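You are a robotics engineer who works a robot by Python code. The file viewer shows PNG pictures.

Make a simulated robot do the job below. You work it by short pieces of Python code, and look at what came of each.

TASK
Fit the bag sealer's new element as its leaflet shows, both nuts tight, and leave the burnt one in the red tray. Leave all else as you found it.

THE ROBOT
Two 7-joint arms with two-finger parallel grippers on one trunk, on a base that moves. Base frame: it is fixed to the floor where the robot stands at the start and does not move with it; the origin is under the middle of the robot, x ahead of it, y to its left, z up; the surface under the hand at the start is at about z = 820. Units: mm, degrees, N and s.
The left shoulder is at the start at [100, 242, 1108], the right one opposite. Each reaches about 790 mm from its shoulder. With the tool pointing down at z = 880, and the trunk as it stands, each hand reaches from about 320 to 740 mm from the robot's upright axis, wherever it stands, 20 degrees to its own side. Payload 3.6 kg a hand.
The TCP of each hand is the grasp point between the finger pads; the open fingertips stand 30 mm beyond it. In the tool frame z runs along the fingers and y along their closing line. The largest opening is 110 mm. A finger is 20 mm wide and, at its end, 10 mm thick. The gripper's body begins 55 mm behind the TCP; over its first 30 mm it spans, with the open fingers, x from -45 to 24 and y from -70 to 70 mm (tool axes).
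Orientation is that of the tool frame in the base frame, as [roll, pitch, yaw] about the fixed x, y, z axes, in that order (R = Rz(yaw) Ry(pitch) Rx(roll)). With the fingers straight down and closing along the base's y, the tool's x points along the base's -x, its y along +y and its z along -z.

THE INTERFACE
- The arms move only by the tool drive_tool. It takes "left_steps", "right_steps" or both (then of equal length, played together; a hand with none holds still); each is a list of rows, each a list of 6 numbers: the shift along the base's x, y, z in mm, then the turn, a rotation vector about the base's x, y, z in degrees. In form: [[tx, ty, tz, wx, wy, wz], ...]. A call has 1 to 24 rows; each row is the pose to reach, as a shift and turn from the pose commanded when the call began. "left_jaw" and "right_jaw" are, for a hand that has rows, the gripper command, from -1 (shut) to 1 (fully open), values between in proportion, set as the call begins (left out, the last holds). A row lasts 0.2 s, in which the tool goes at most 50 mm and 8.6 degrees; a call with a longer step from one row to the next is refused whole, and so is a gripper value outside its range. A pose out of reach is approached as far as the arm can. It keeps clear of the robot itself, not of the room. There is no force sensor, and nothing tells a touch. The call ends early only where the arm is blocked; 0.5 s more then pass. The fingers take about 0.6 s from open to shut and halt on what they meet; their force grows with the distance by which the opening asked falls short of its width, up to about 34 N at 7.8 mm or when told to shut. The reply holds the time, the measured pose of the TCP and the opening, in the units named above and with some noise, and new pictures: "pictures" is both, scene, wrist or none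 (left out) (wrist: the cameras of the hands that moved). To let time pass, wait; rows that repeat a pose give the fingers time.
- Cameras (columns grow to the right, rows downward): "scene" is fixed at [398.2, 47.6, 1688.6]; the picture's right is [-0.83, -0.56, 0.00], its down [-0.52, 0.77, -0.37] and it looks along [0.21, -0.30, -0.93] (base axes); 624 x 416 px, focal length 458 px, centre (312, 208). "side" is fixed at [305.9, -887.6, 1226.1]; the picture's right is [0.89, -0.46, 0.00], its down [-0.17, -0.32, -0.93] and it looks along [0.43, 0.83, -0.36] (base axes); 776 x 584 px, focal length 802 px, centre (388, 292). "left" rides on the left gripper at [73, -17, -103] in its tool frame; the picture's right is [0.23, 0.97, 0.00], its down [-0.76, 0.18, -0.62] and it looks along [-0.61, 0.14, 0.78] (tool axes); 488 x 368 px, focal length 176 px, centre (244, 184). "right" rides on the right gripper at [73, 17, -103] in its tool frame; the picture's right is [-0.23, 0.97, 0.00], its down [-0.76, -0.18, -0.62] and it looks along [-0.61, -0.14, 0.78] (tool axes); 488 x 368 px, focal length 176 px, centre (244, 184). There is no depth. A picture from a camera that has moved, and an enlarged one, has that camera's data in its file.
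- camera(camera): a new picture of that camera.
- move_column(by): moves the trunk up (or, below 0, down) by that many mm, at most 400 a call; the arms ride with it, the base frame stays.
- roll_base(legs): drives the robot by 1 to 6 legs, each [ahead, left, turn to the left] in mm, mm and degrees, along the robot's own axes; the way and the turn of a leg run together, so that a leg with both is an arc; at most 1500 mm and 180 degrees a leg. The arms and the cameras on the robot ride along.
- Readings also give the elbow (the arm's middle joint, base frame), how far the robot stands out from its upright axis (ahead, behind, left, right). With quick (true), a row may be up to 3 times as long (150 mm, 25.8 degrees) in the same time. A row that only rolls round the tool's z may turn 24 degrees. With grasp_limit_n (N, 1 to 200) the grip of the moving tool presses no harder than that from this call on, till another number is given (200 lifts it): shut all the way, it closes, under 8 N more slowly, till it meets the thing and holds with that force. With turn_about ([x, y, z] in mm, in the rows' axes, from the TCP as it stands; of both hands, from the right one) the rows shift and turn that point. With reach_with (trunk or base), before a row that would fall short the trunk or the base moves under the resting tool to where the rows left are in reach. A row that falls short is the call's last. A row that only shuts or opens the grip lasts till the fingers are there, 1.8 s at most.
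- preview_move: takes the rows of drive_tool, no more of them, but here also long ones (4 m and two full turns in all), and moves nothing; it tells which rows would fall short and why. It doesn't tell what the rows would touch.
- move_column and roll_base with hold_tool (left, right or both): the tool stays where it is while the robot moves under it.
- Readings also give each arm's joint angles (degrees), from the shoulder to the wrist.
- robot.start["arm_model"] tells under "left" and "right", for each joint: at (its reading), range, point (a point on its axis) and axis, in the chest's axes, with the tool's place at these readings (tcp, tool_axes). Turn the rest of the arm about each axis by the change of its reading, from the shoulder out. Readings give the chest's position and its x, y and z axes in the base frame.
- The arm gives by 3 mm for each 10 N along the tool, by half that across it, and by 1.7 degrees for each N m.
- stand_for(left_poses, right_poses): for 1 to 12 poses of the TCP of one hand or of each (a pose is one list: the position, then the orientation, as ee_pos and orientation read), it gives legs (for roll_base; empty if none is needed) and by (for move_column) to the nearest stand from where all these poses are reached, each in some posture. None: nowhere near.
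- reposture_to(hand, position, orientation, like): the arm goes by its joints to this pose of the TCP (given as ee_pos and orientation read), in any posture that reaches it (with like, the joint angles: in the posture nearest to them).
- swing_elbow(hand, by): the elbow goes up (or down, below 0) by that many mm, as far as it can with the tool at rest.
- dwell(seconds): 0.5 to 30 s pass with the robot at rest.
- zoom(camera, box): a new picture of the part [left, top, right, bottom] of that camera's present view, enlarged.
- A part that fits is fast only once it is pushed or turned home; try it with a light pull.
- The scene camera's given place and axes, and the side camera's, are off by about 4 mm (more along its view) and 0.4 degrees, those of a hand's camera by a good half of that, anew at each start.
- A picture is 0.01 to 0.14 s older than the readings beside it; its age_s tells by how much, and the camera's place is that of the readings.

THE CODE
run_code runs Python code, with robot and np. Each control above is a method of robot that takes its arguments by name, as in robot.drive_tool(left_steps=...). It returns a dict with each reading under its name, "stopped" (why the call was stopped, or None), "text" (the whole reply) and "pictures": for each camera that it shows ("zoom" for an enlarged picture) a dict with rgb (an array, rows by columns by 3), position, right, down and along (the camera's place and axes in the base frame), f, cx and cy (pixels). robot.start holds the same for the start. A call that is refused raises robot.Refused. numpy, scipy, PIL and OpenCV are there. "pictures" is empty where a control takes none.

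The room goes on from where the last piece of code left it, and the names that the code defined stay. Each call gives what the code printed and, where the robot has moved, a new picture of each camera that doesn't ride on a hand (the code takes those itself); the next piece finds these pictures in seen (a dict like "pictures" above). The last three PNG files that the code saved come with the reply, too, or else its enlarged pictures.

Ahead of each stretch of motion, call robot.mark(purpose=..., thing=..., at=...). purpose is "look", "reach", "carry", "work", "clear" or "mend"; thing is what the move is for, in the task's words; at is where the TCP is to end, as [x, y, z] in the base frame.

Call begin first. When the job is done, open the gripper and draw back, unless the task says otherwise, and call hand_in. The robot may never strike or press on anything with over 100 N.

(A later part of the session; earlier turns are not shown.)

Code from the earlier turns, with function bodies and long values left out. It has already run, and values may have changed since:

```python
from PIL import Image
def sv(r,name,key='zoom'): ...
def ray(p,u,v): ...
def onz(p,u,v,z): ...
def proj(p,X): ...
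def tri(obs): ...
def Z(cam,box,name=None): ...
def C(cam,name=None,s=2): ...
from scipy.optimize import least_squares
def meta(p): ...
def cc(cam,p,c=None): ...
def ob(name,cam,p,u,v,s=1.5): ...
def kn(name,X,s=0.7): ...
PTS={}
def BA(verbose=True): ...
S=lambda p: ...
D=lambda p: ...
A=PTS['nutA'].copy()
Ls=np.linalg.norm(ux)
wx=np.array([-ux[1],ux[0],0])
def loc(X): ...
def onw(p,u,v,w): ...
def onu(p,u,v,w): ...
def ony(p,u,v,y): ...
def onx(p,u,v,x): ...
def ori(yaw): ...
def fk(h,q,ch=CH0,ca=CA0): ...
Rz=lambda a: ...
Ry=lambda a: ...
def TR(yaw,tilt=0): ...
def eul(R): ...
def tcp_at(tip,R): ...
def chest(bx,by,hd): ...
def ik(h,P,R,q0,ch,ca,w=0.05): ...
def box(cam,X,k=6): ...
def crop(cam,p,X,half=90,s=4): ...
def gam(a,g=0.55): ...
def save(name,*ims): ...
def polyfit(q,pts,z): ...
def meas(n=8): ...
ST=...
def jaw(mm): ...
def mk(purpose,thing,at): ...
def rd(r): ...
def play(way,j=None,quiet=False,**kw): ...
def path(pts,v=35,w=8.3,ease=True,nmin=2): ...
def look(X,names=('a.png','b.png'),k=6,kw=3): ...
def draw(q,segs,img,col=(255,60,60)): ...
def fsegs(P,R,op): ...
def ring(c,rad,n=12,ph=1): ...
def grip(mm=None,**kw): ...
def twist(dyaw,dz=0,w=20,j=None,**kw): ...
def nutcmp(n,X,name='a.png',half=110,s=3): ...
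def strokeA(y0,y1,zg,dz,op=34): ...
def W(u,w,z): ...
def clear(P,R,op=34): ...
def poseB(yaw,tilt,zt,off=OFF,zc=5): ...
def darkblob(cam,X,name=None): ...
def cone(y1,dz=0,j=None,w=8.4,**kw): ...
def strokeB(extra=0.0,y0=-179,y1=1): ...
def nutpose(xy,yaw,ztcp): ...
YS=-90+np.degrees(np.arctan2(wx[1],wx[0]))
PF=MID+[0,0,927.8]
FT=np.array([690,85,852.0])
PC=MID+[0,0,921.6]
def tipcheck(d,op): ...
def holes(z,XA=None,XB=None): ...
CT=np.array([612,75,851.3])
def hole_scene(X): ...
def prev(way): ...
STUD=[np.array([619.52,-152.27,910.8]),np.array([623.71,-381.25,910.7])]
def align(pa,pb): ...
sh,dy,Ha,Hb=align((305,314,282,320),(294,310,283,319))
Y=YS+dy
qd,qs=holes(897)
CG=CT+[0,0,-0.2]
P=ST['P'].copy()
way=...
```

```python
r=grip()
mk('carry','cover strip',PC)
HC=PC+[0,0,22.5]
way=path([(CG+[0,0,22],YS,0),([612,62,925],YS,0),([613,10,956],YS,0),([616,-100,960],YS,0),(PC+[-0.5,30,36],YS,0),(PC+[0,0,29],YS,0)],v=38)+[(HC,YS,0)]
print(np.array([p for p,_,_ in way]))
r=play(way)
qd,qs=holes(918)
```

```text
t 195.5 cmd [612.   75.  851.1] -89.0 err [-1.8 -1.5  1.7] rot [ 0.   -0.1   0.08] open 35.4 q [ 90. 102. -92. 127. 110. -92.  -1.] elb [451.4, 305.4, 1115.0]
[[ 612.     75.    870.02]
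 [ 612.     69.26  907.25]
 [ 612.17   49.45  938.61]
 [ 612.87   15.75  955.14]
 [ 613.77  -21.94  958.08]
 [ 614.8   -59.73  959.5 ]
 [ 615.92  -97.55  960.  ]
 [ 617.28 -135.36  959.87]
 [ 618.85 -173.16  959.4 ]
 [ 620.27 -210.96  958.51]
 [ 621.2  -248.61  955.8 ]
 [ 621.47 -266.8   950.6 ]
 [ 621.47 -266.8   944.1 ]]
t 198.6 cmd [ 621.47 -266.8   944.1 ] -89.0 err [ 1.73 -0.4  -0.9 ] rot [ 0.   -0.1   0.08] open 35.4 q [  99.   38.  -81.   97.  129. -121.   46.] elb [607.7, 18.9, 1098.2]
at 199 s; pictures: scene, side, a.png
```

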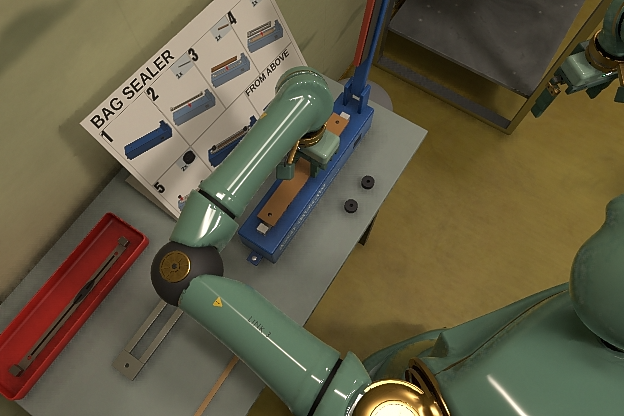

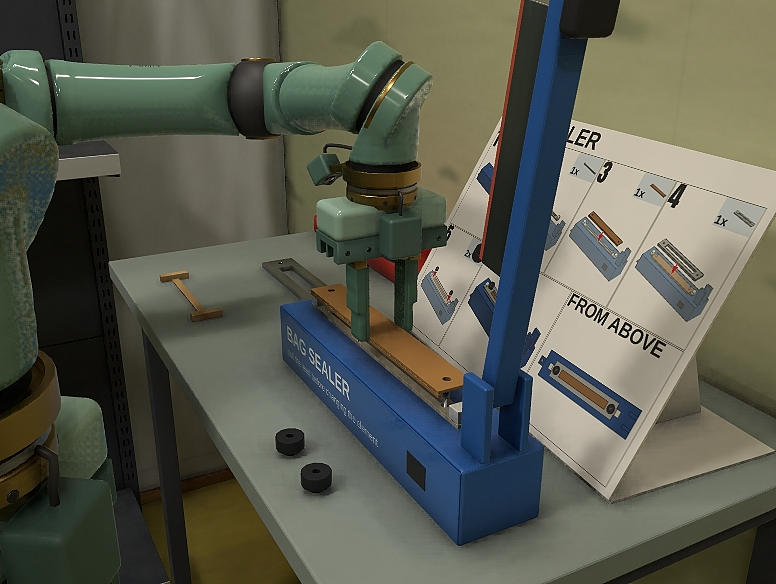

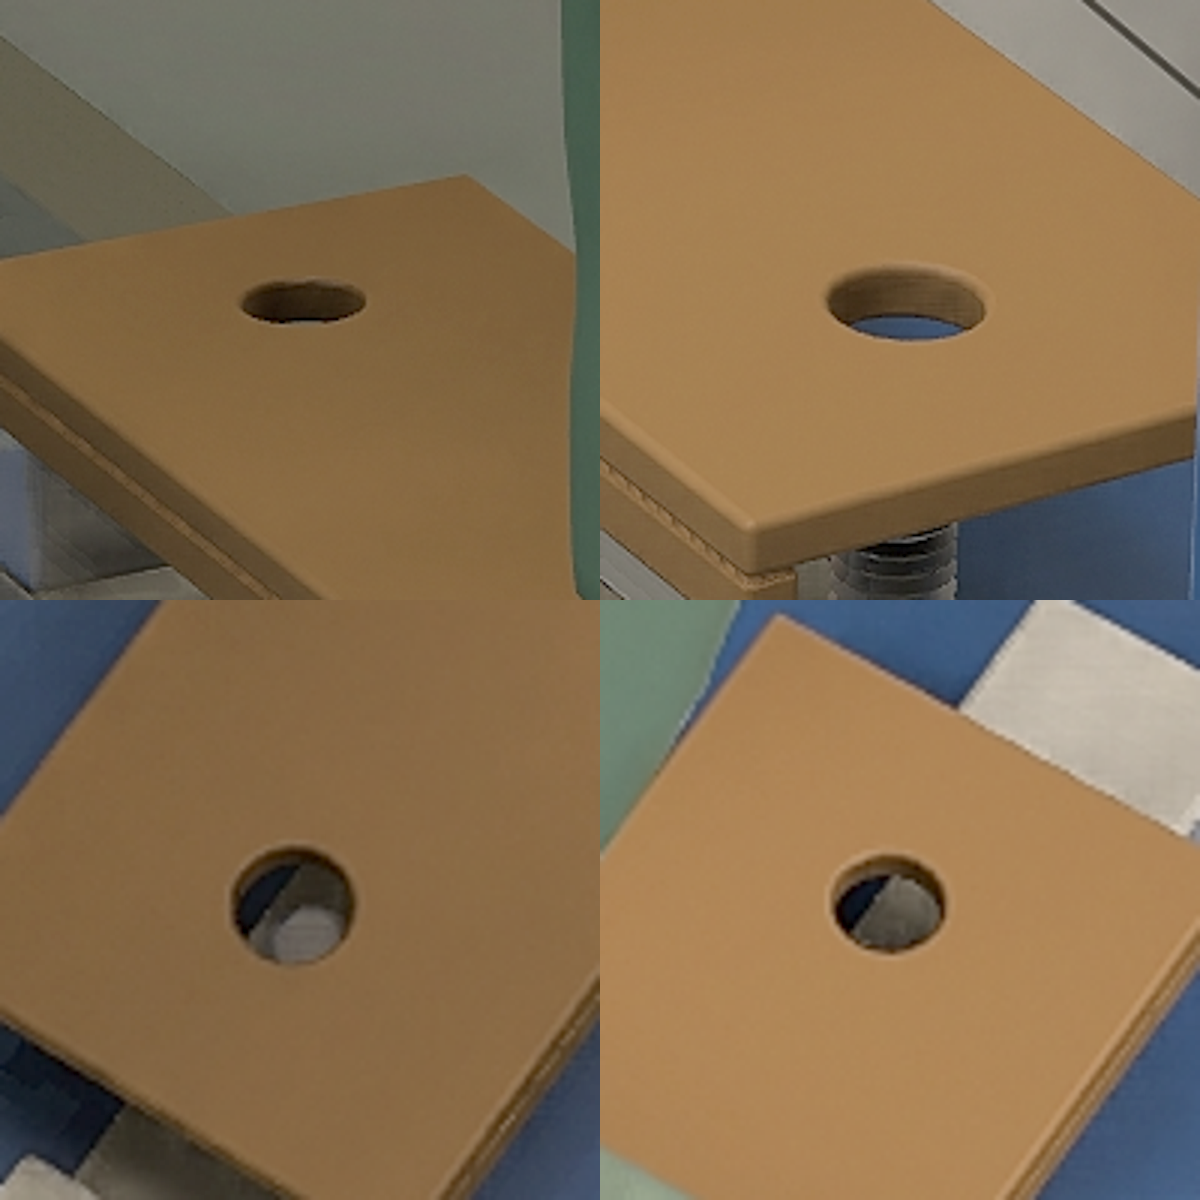

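```python
sh,dy,Ha,Hb=align((303,301,294,305),(307,302,288,303))
if np.linalg.norm(sh)<2.5:
    P=ST['P']+sh*0.6;Y=YS+dy;dz=(Ha[2]+Hb[2])/2-896.3
    r=play([(P+[0,0,z],Y,0) for z in (-0.5,-2,-4.5,-7.5,-12,-17,-dz+1.5,-dz-0.2)])
    qd,qs=holes(899)
```

```text
A [ 619.74 -151.94  917.72] [0.07, 0.07] [-0.22 -0.33 -6.92] 
B [ 624.09 -380.92  917.57] [0.02, 0.02] [-0.38 -0.33 -6.87] 
shift [-0.3  -0.33  0.  ] dyaw -0.04210497249125332
t 200.4 cmd [ 621.29 -266.99  922.56] -89.0 err [ 0.31 -0.01  0.74] rot [ 0.   -0.1   0.12] open 35.4 q [  96.   39.  -80.   97.  126. -118.   44.] elb [606.1, 17.1, 1085.5]
at 200 s; pictures: scene, side, a.png
```

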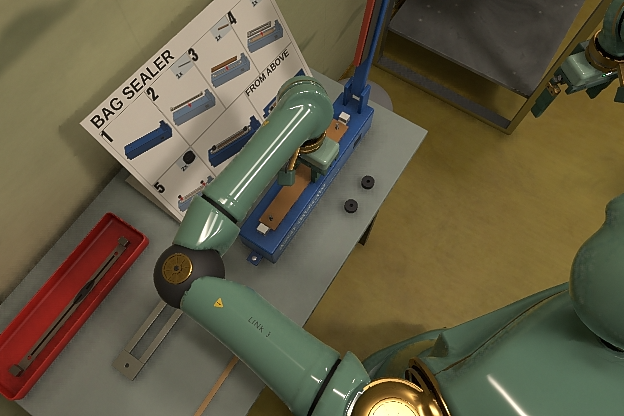

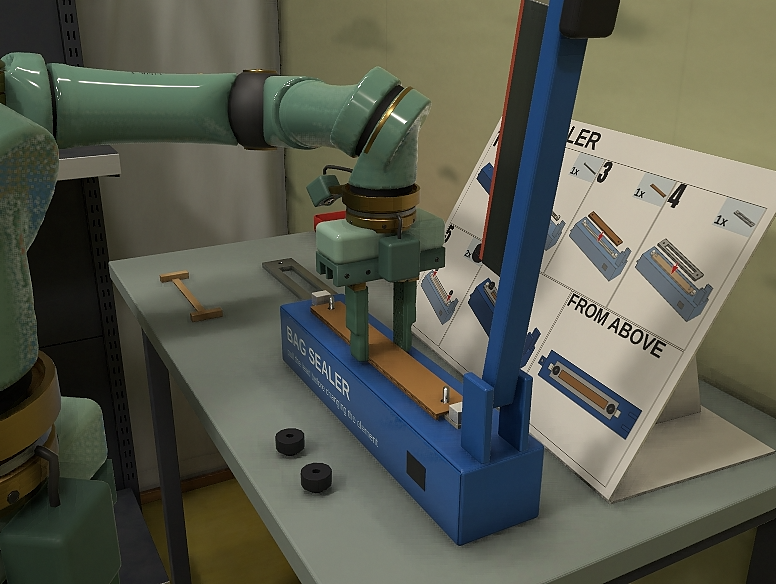

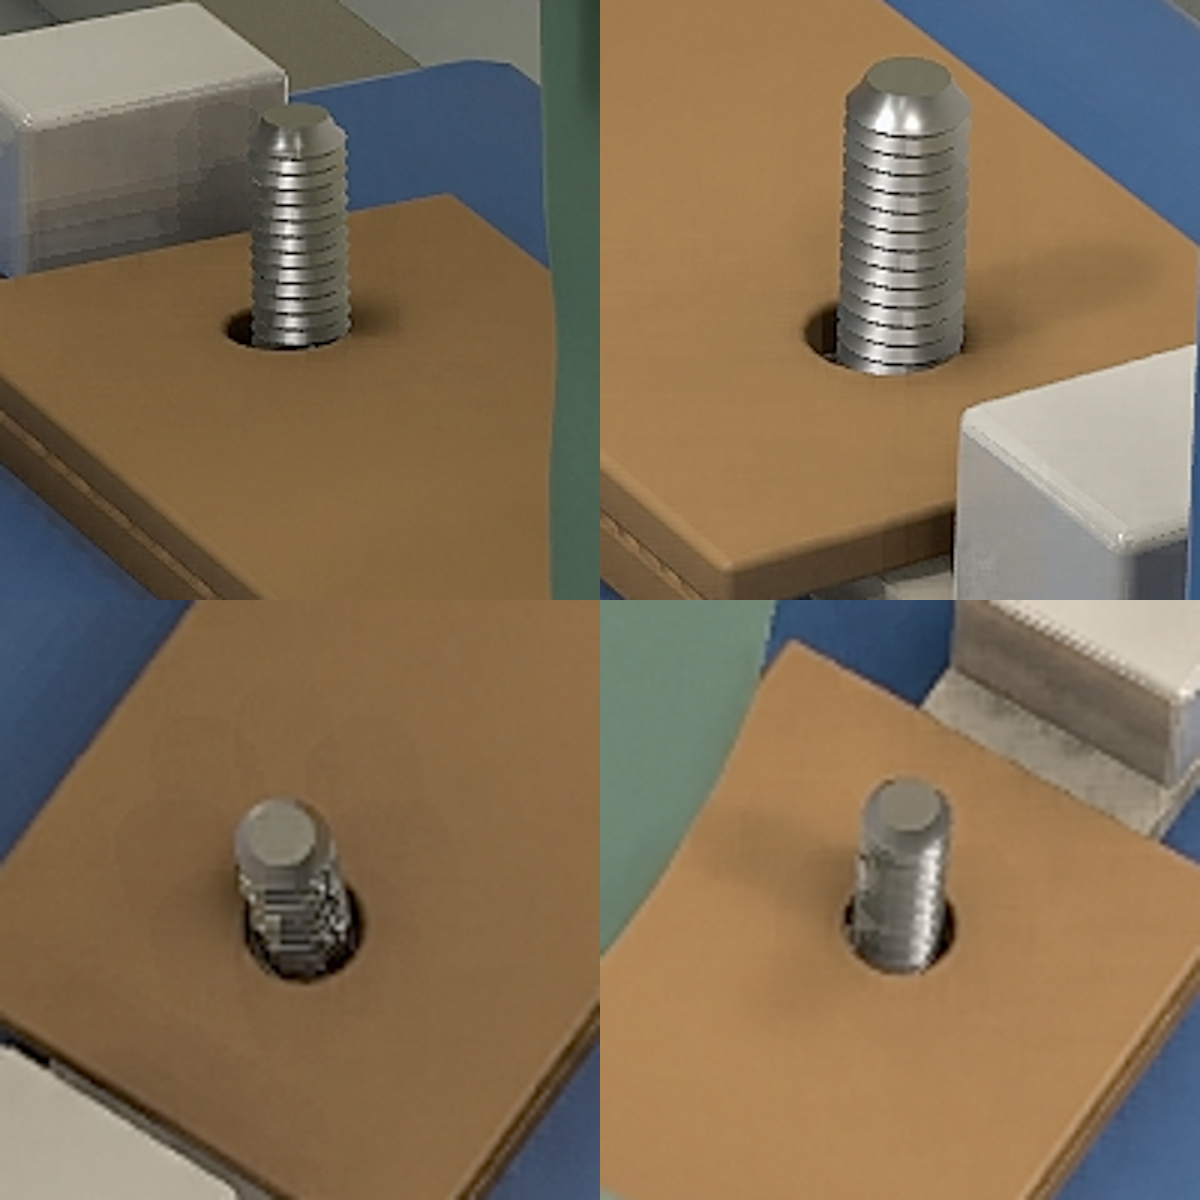

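```python
align((288,328,305,322),(286,336,300,323))
mk('clear','cover strip',ST['P']+[0,0,30])
r=grip(48,quiet=True)
FG=FT+[0,0,-0.4]
mk('reach','steel frame',FG)
P=ST['P'].copy()
way=path([(P+[0,2,20],YS,0),(P+[3,50,36],YS,0),([658,-60,953],YS,0),([686,62,925],YS,0),(FG+[0,0,30],YS,0),(FG+[0,0,11],YS,0)],v=42)+[(FG+[0,0,4],YS,0),(FG,YS,0)]
r=play(way,j=jaw(60))
d,l=look(FG-[0,0,25],k=6,kw=2)
```

```text
A [ 618.84 -151.84  897.15] [0.03, 0.03] [ 0.68 -0.43 13.65] 
B [ 623.12 -380.8   896.97] [0.01, 0.01] [ 0.59 -0.45 13.73] 
shift [ 0.64 -0.44  0.  ] dyaw -0.02430119772835364
t 204.5 cmd [690.   85.  851.6] -89.0 err [ 0.8 -1.5  1.2] rot [ 0.1   0.1  -0.02] open 60.1 q [ 82.  93. -82. 107. 114. -92. -11.] elb [487.1, 279.8, 1111.4]
at 205 s; pictures: scene, side, a.png, b.png
```

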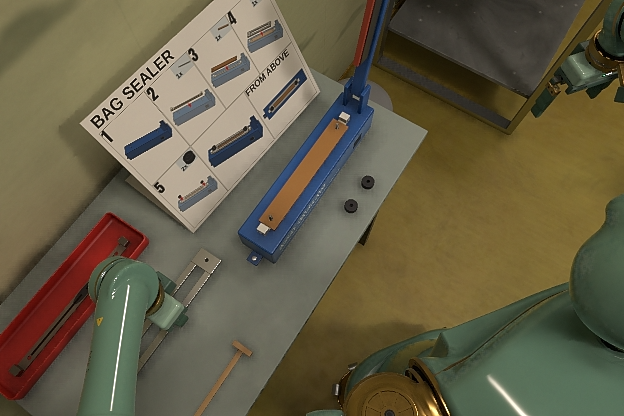

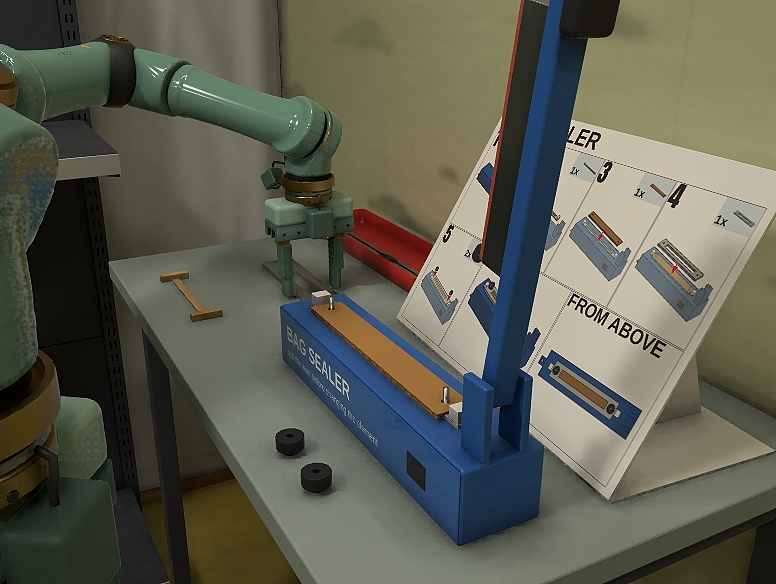

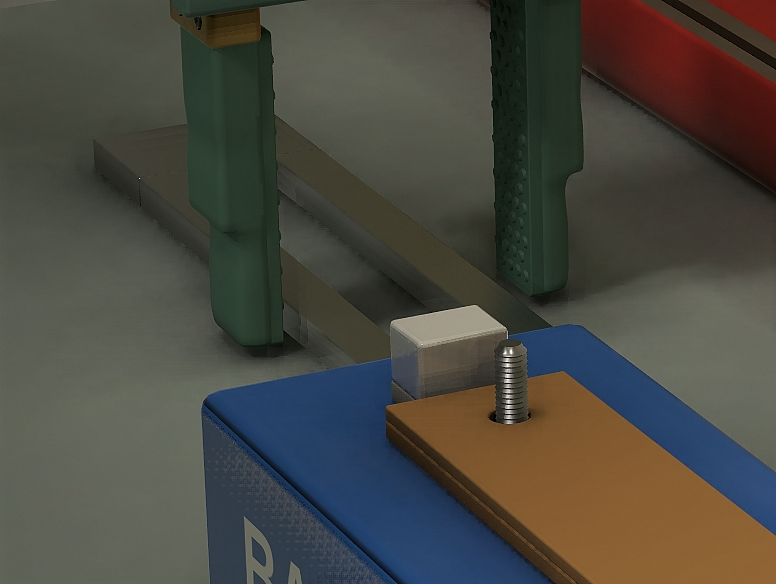

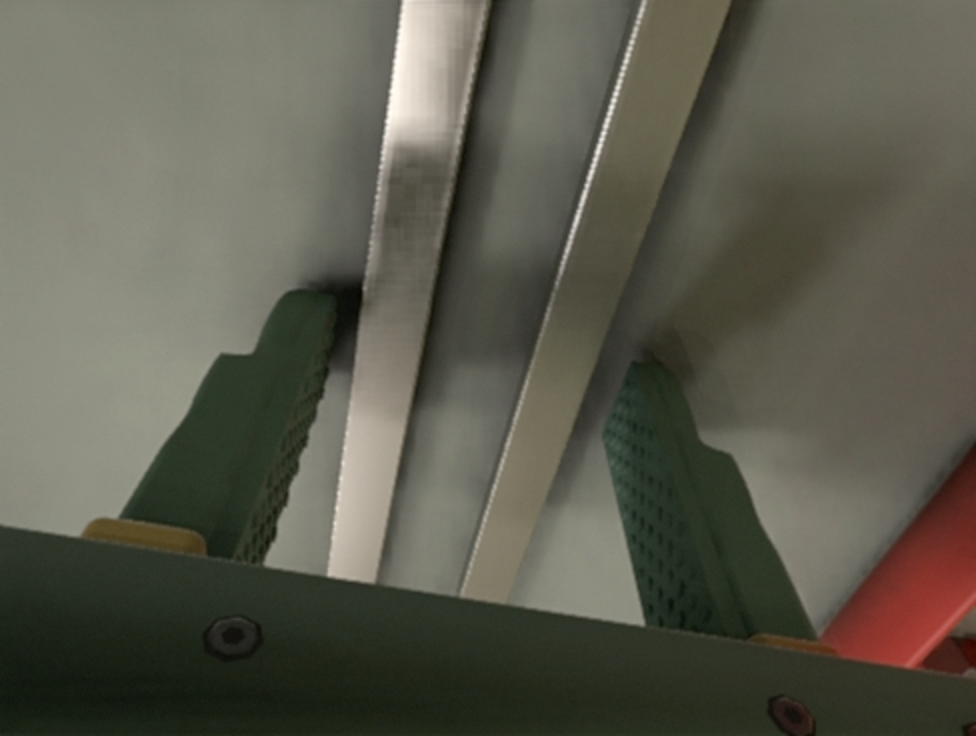

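```python
r=grip()
mk('carry','steel frame',PF)
HF=PF+[0,0,19.5]
way=path([(FG+[0,0,22],YS,0),([686,70,927],YS,0),([674,15,958],YS,0),([645,-110,962],YS,0),(PF+[3,30,32],YS,0),(PF+[0,0,26],YS,0)],v=38)+[(HF,YS,0)]
r=play(way)
qd,qs=holes(923)
```

```text
t 205.7 cmd [690.   85.  851.6] -89.0 err [ 0.5 -1.4  1.6] rot [ 0.   -0.   -0.02] open 47.3 q [ 82.  93. -82. 108. 114. -92. -12.] elb [486.6, 279.4, 1110.0]
t 208.9 cmd [ 621.47 -266.8   947.3 ] -89.0 err [ 0.13 -2.3   0.6 ] rot [ 0.   -0.1  -0.02] open 47.3 q [  99.   38.  -79.   97.  130. -123.   48.] elb [612.6, 16.8, 1095.5]
at 209 s; pictures: scene, side, a.png
```

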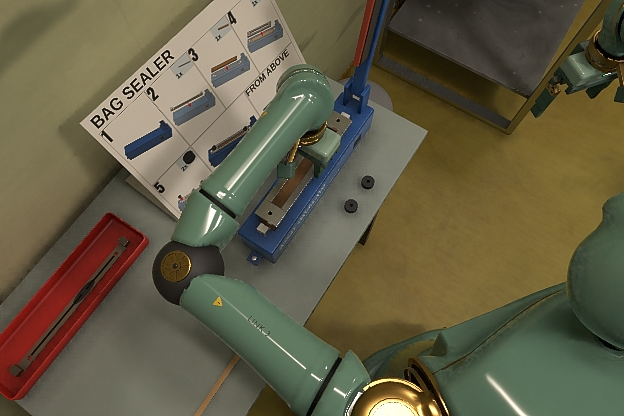

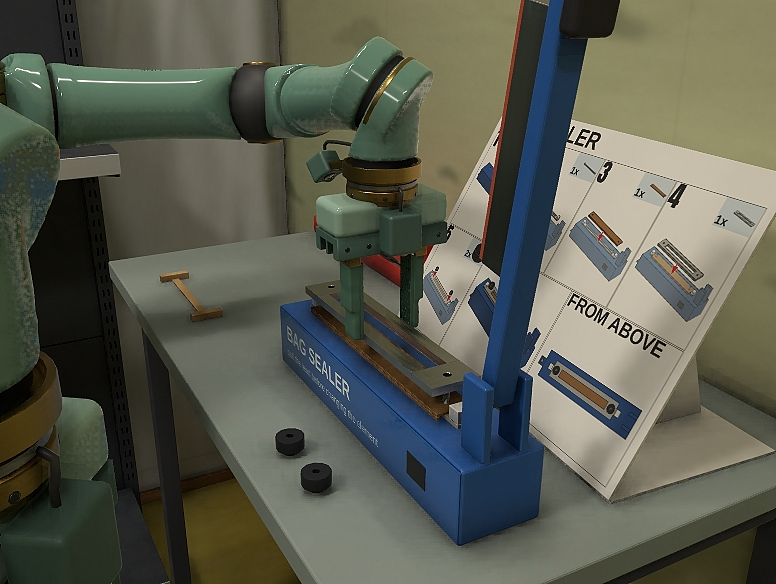

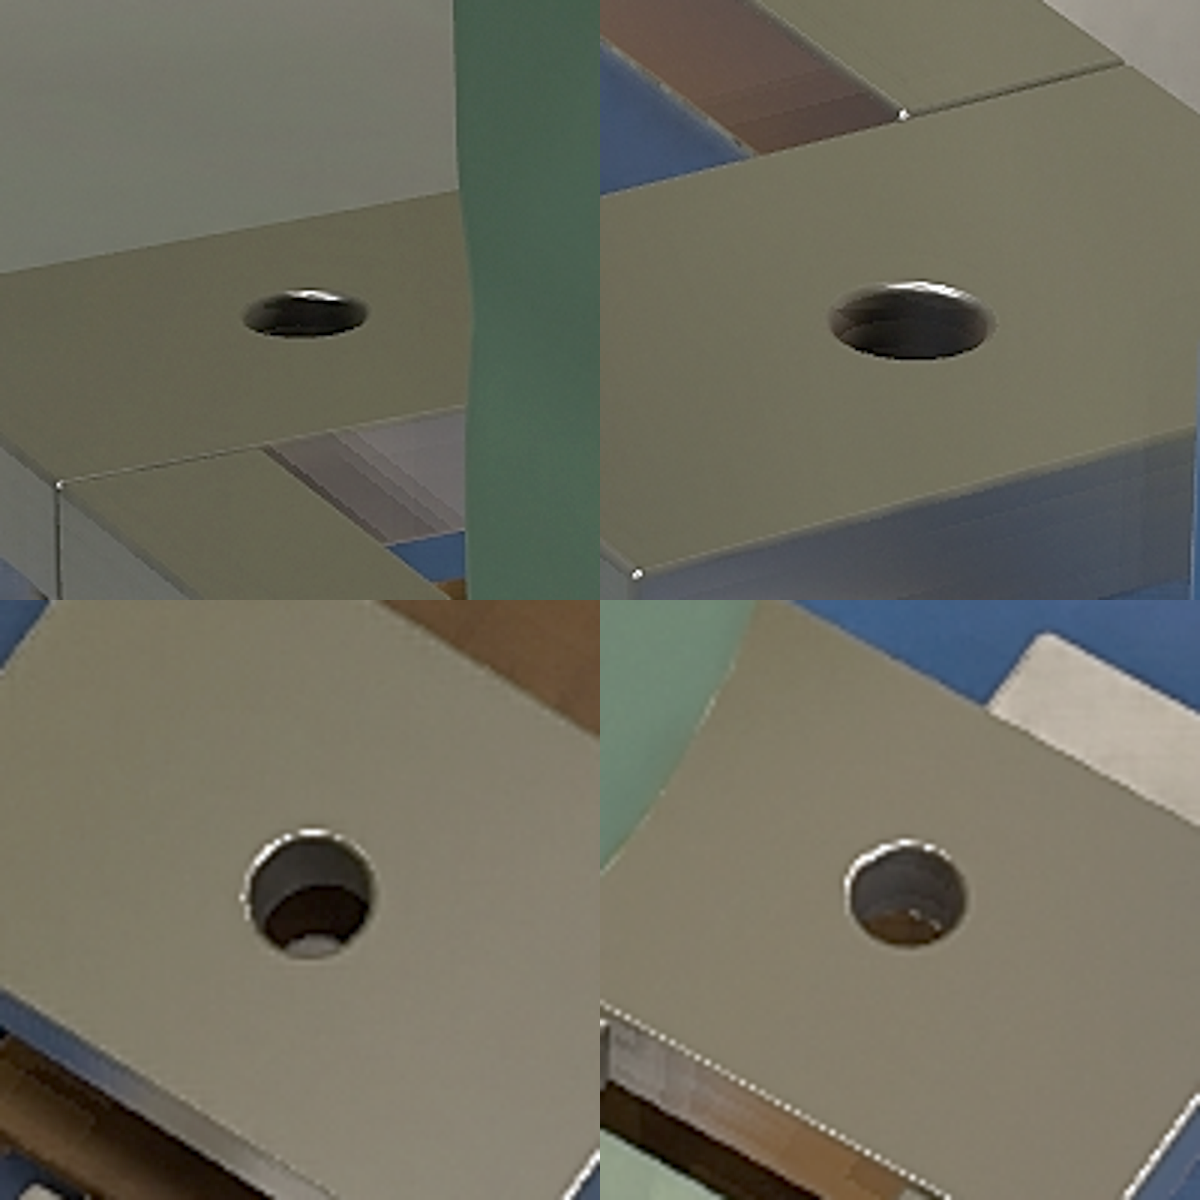

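```python
sh,dy,Ha,Hb=align((306,313,311,294),(311,319,306,293))
if np.linalg.norm(sh)<2.5:
    P=ST['P']+sh*0.9+[0.35,0,0];Y=YS+dy;dz=(Ha[2]+Hb[2])/2-904.6
    r=play([(P+[0,0,z],Y,0) for z in (-0.5,-2,-4,-6.5,-10,-14,-dz+1.2,-dz-0.5)])
    qd,qs=holes(907)
```

```text
A [ 619.35 -153.19  922.46] [0.06, 0.06] [  0.17   0.92 -11.66] 
B [ 623.61 -382.21  922.43] [0.03, 0.03] [  0.1    0.96 -11.73] 
shift [0.14 0.94 0.  ] dyaw -0.01663548995752916
t 210.8 cmd [ 621.95 -265.95  928.95] -89.0 err [-1.25 -0.95  0.05] rot [ 0.   -0.1  -0.01] open 47.3 q [  96.   39.  -78.   97.  127. -121.   46.] elb [608.7, 19.0, 1081.4]
at 211 s; pictures: scene, side, a.png
```

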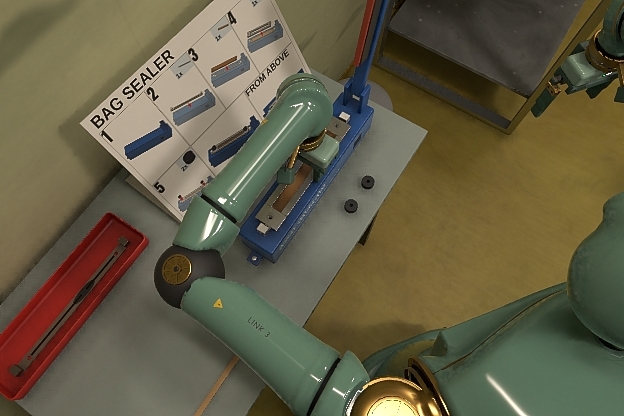

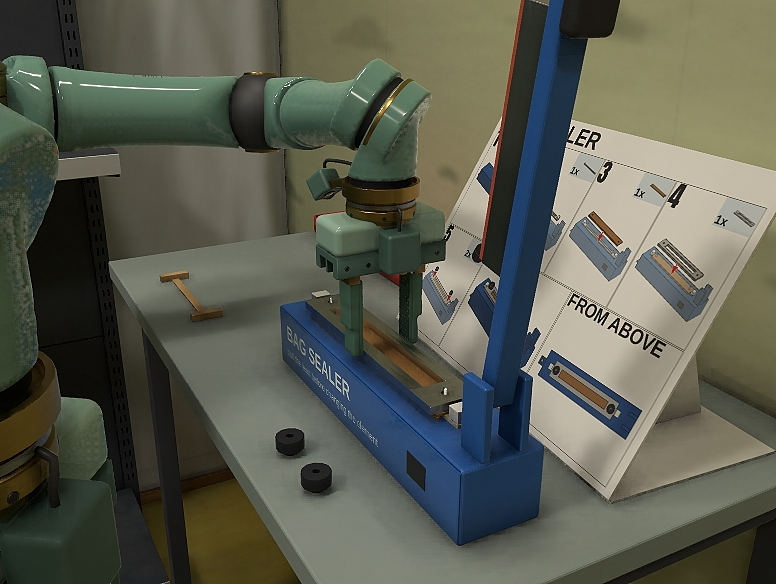

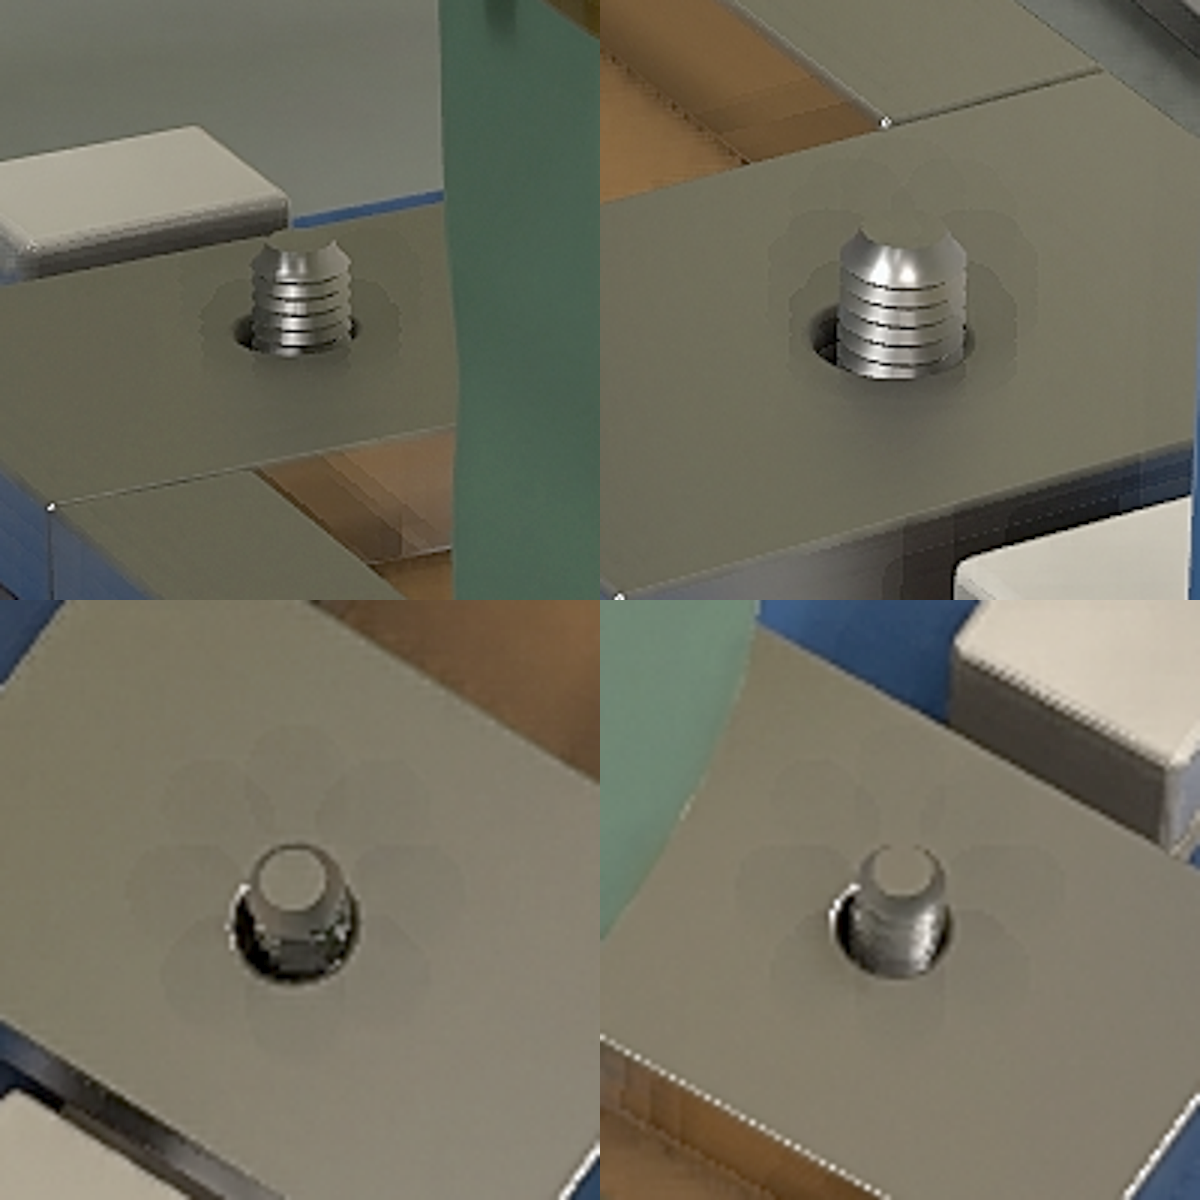

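```python
align((296,333,295,326),(292,341,292,324))
qb1=darkblob('scene',np.array([519.5,-345,837.]));qb2=darkblob('side',np.array([519.5,-345,837.]))
qa1=darkblob('scene',np.array([520.4,-280,837.]))
save('c.png',gam(qb1['rgb'],.45),gam(qb2['rgb'][:600],.45),gam(qa1['rgb'],.45))
mk('clear','steel frame',ST['P']+[0,0,25])
r=grip(58,quiet=True)
GA=np.array([520.4,-280.0,853.6])
mk('reach','first nut',GA)
P=ST['P'].copy()
way=path([(P+[-1,0,18],YS,0),(P+[-30,-4,28],-82,0),([545,-277,945],-66,0),(GA+[1,0,55],-59,0),(GA+[0,0,20],-59,0)],v=32)
print(np.array([p for p,_,_ in way]))
r=play(way[:3],quiet=True)if False else None
r=play(way)
d,l=look(GA-[0,0,15],k=6,kw=3)
```

```text
A [ 619.46 -151.37  904.55] [0.04, 0.04] [ 0.06 -0.9   6.25] 
B [ 623.62 -380.68  904.57] [0.12, 0.12] [ 0.09 -0.57  6.13] 
shift [ 0.07 -0.73  0.  ] dyaw 0.007459277868548106
[[ 621.24 -265.95  944.9 ]
 [ 594.02 -269.65  956.88]
 [ 568.47 -273.5   953.94]
 [ 544.99 -277.    944.99]
 [ 524.89 -279.61  920.93]
 [ 520.61 -280.    889.57]
 [ 520.4  -280.    873.6 ]]
t 213.1 cmd [ 520.4 -280.   873.6] -59.0 err [ 0.3 -0.8  1.4] rot [ 0.1  -0.17 -0.3 ] open 58.3 q [  96.   34.  -90.  112.  118. -108.   88.] elb [604.5, -5.0, 1072.2]
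at 213 s; pictures: scene, side, c.png, a.png, b.png
```

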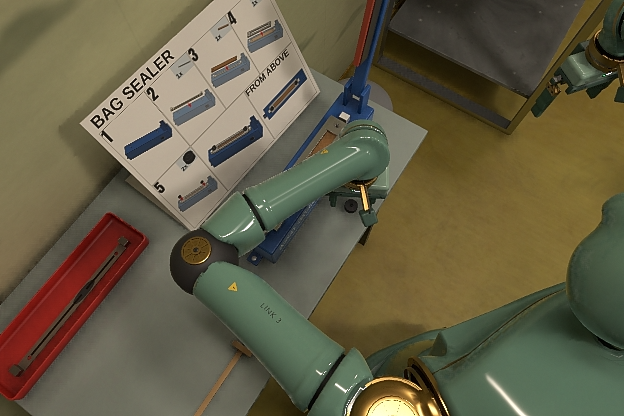

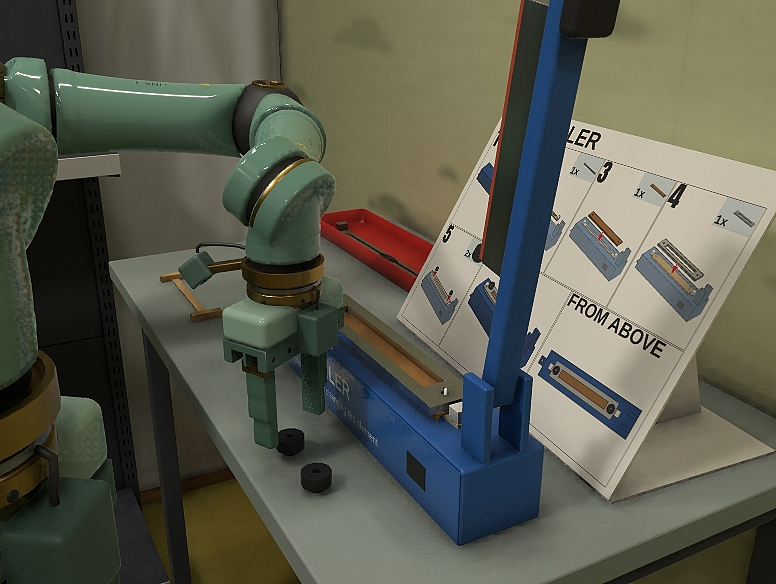

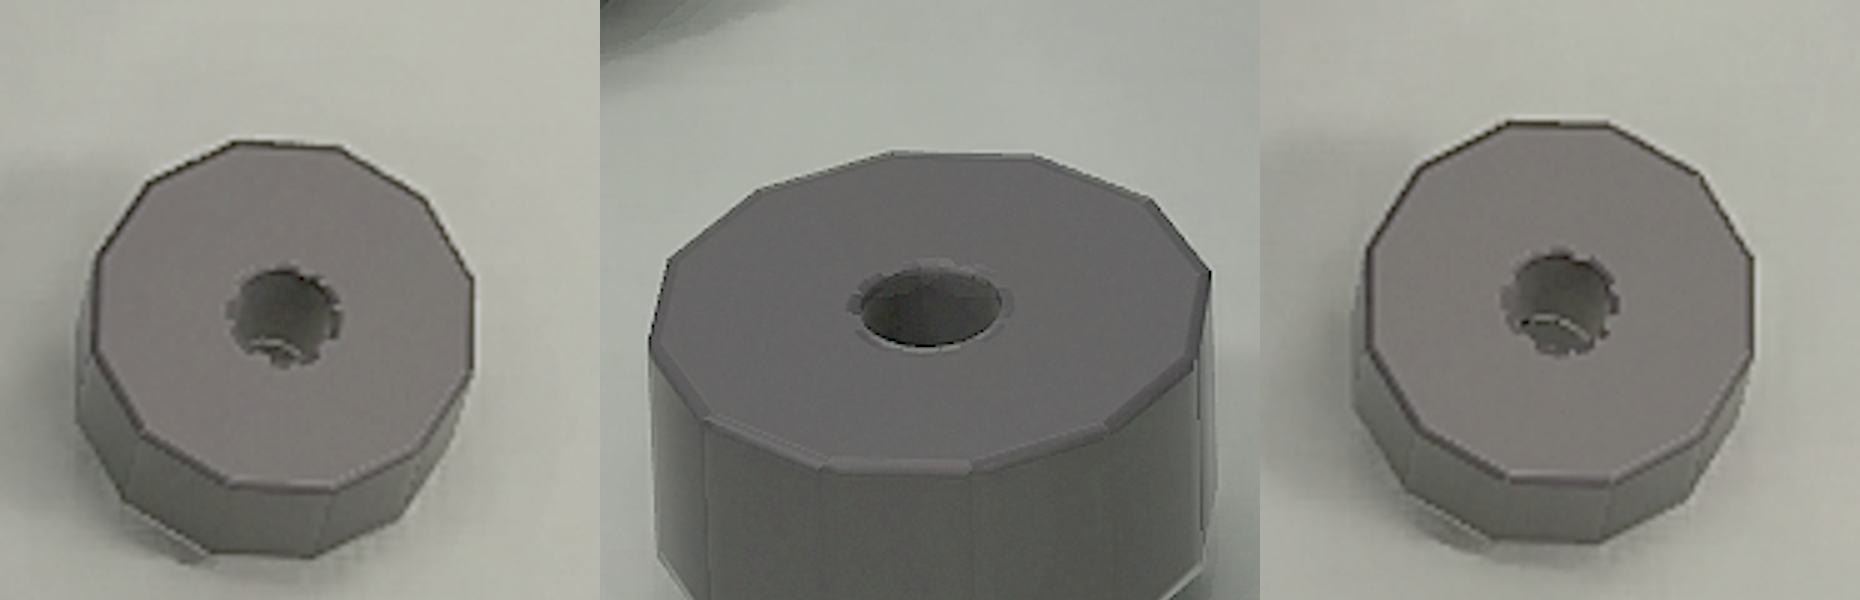

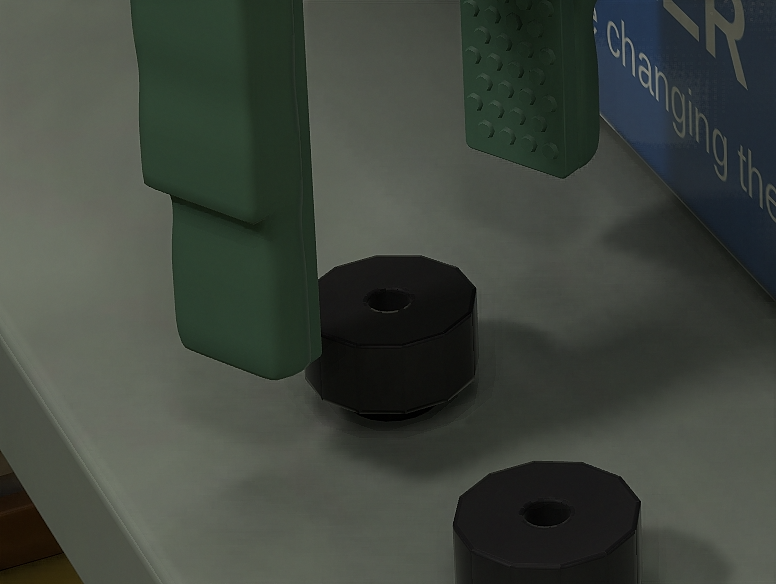

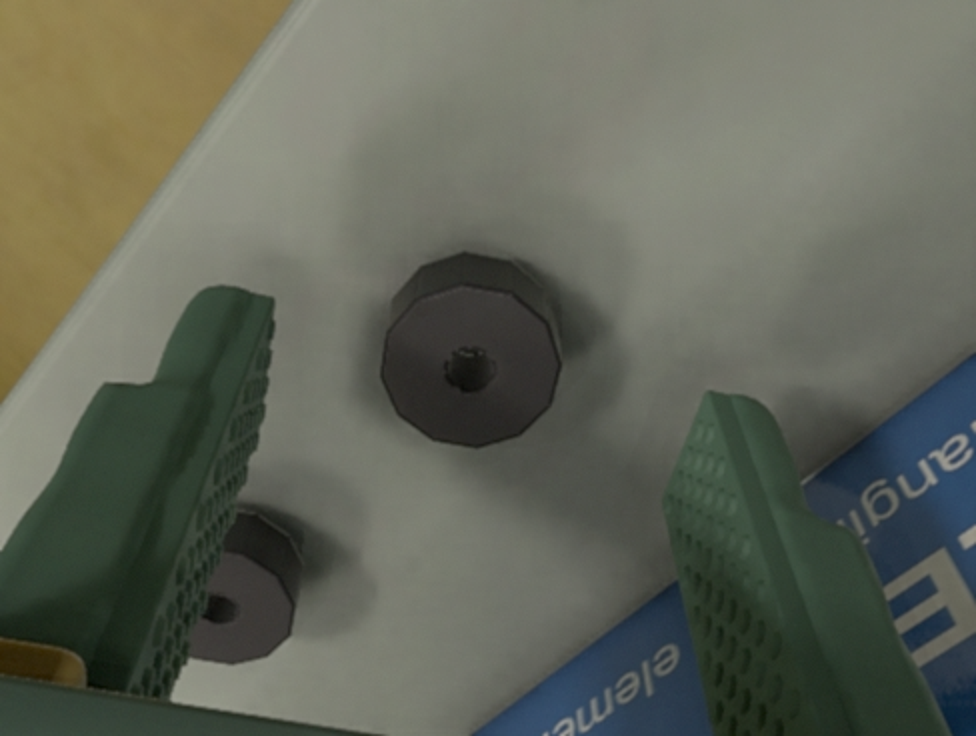

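```python
tipcheck(d,58.3)
NBt,e=tri([(qb1,285,317),(qb2,331,306)]);print('nut B',NBt,e,polyfit(qb1,[(237,141),(340,147),(427,197),(475,278),(471,370),(423,450),(335,492),(232,487),(141,433),(92,348),(96,256),(148,180)],837))
r=play(path([(GA,-59,0)],v=10),j=jaw(40))
r=grip()
lg=look(GA-[0,0,20],names=(None,'c.png'),kw=3)[1]
HA=np.array([STUD[0][0]-0.4,STUD[0][1]-0.3,947.2])
mk('carry','first nut',HA-[0,0,5])
way=path([(GA+[0,2,25],-59,0),([535,-255,940],-35,0),([590,-185,962],10,0),(HA+[-1,-1,10],31,0),(HA+[0,0,5],31,0)],v=30)+[(HA,31,0)]
r=play(way)
def nutlook(X):
    d=crop('side',Z('side',box('side',X)),X,120,3);Image.fromarray(gam(d['rgb'],.5)).save('a.png')
    l=look(X,names=(None,'b.png'),kw=3)[1];return d,l
d,l=nutlook(np.array([A[0],A[1],920.]))
```

```text
pred far inner [453.65 162.3 ] [556.05 196.53] near inner [314.29 372.75]
nut B [ 519.91 -343.44  837.14] [0.26, 0.26] (array([ 519.79, -343.57,  837.  ]), np.float64(13.35742735017014), np.float64(-14.502142537885824))
t 214.1 cmd [ 520.4 -280.   853.6] -59.0 err [-0.7 -1.9  0.3] rot [ 0.27 -0.07  0.1 ] open 40.2 q [  94.   34.  -90.  111.  115. -106.   88.] elb [607.0, -7.2, 1059.2]
t 214.7 cmd [ 520.4 -280.   853.6] -59.0 err [-0.9 -1.4  0.8] rot [ 0.36 -0.02  0.1 ] open 25.1 q [  94.   34.  -90.  111.  115. -106.   88.] elb [603.7, -6.9, 1063.4]
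t 218.2 cmd [ 619.12 -152.57  947.2 ] 31 err [ 0.48 -0.23  0.3 ] rot [ 0.03  0.14 -0.  ] open 25.1 q [ 118.   60. -104.  115.  130. -105.  154.] elb [586.0, 136.5, 1150.4]
at 218 s; pictures: scene, side, c.png, a.png, b.png
```

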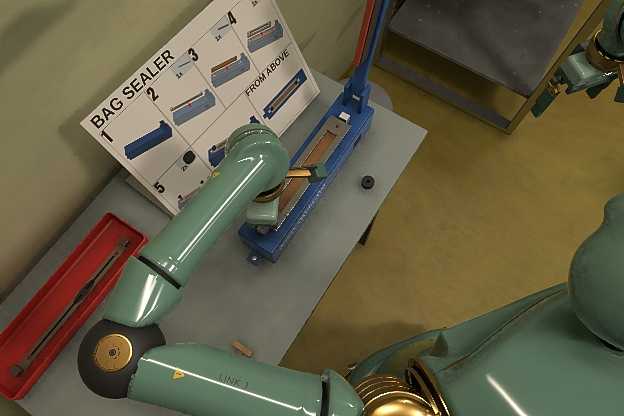

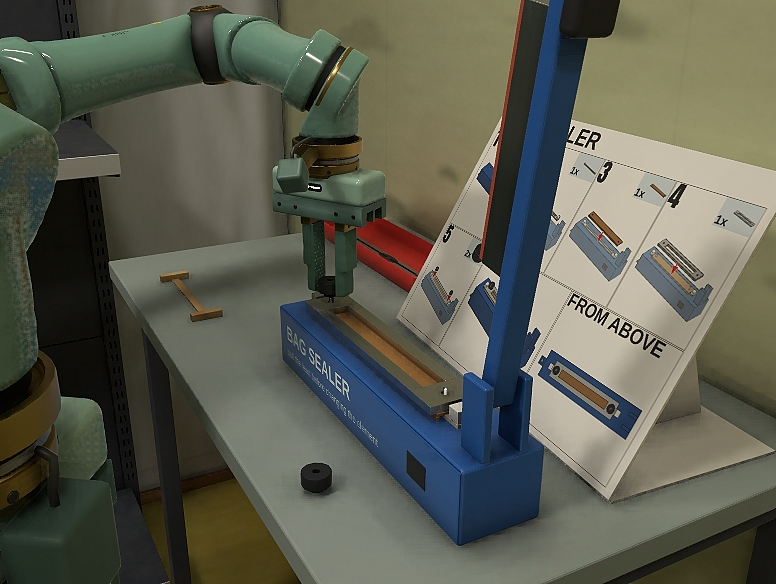

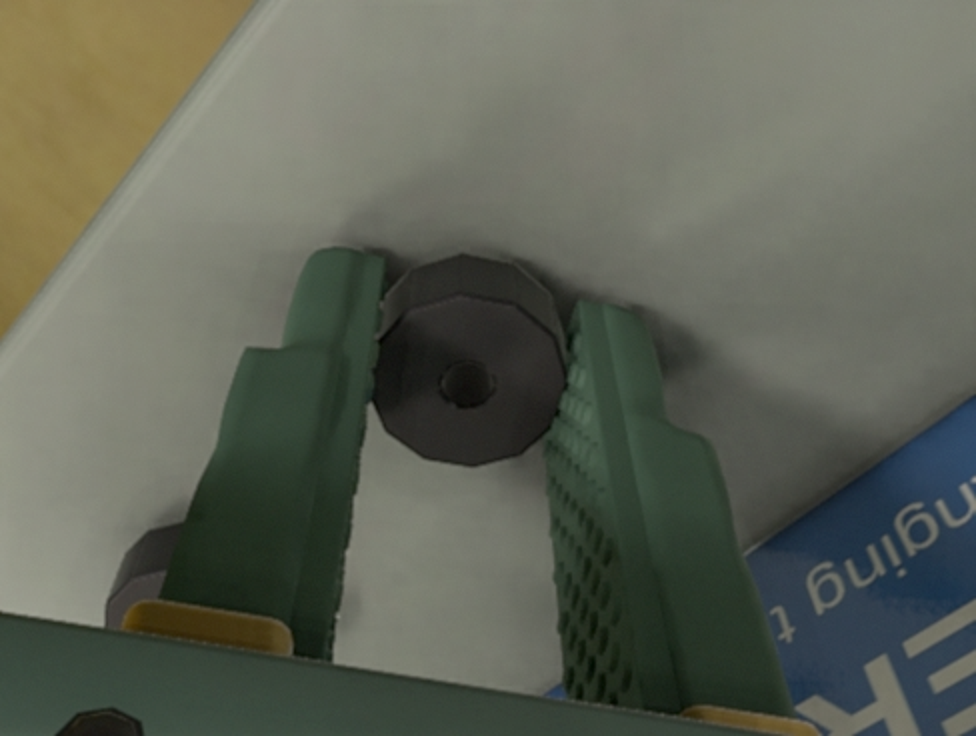

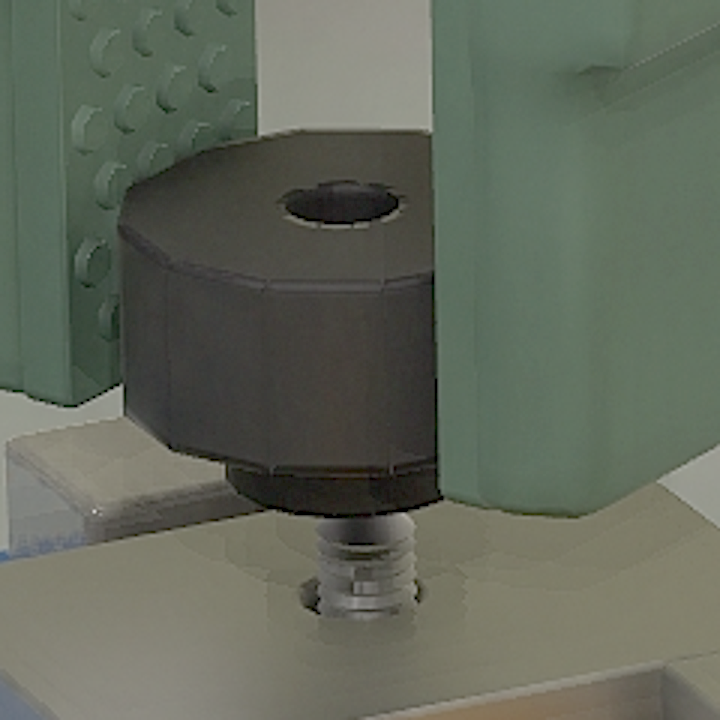

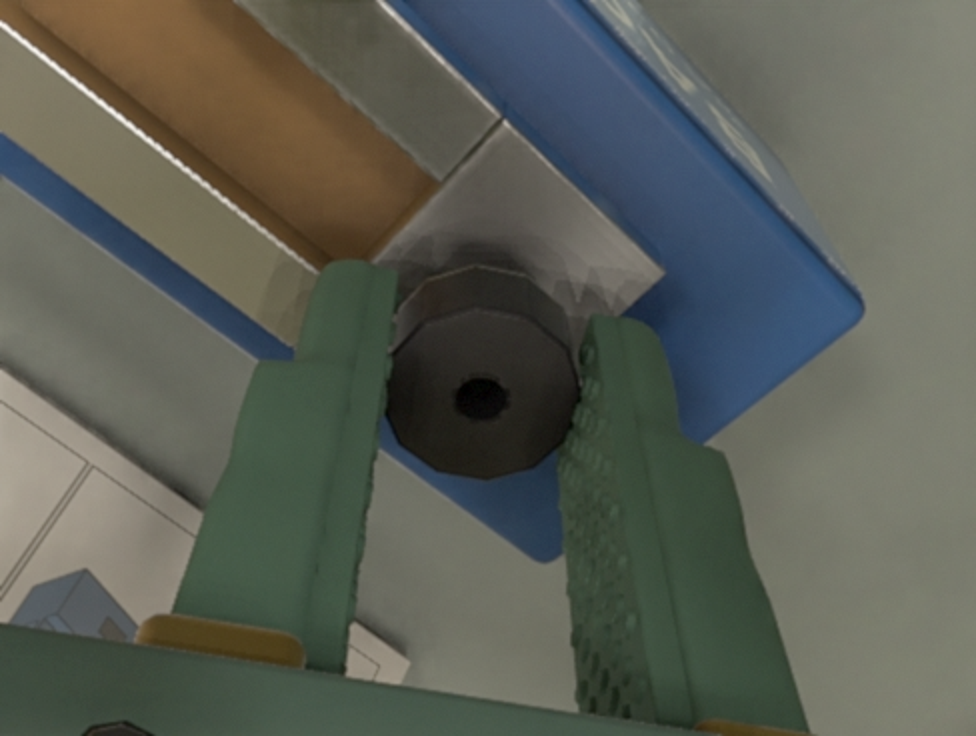

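```python
FS=np.array([-0.1,0.8,0])
def wristfix(l,known):
    q=cc('left',l)
    def f(t):
        q2=dict(q);q2['position']=q['position']+t
        return np.r_[np.concatenate([proj(q2,X)-[u,v] for X,u,v in known])/1.5,t/1.2]
    s=least_squares(f,np.zeros(3));q['position']=q['position']+s.x;print('cam shift',s.x,'res',s.fun[:-3]*1.5);return q
q=wristfix(l,[(PTS['fAn']+FS,665,272),(PTS['fAs']+FS,503,119)])
N,e=tri([(d,342,204),(q,482,398)]);print(N,e,STUD[0]-N)
print('by side only, z=930.2',onz(d,342,204,930.2),'by wrist only',onz(q,482,398,930.2))
P,R=ST['P'],ST['R0'];print('nut in tool (cmd)',R.T@(N-P))
```

```text
cam shift [ 0.12  0.39 -0.13] res [-1.24  0.88  1.16 -0.75]
[ 618.76 -152.01  929.86] [0.13, 0.13] [  0.76  -0.26 -19.06]
by side only, z=930.2 [ 618.25 -152.9   930.2 ] by wrist only [ 618.74 -152.17  930.2 ]
nut in tool (cmd) [ 0.02  0.66 17.34]
at 218 s; pictures: none, as the robot has not moved
```

```python
P=ST['P']+[0.9,-0.25,0]
r=play([(P+[0,0,z],31,0) for z in (-0.3,-1.5,-3.2,-4.9)])
qa,qb=nutcmp('A',A)
```

```text
t 219.3 cmd [ 620.02 -152.82  942.3 ] 31 err [-0.82  0.82  0.2 ] rot [ 0.12  0.19 -0.  ] open 25.1 q [ 118.   59. -104.  115.  130. -104.  154.] elb [590.7, 133.8, 1147.0]
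at 219 s; pictures: scene, side, a.png
```

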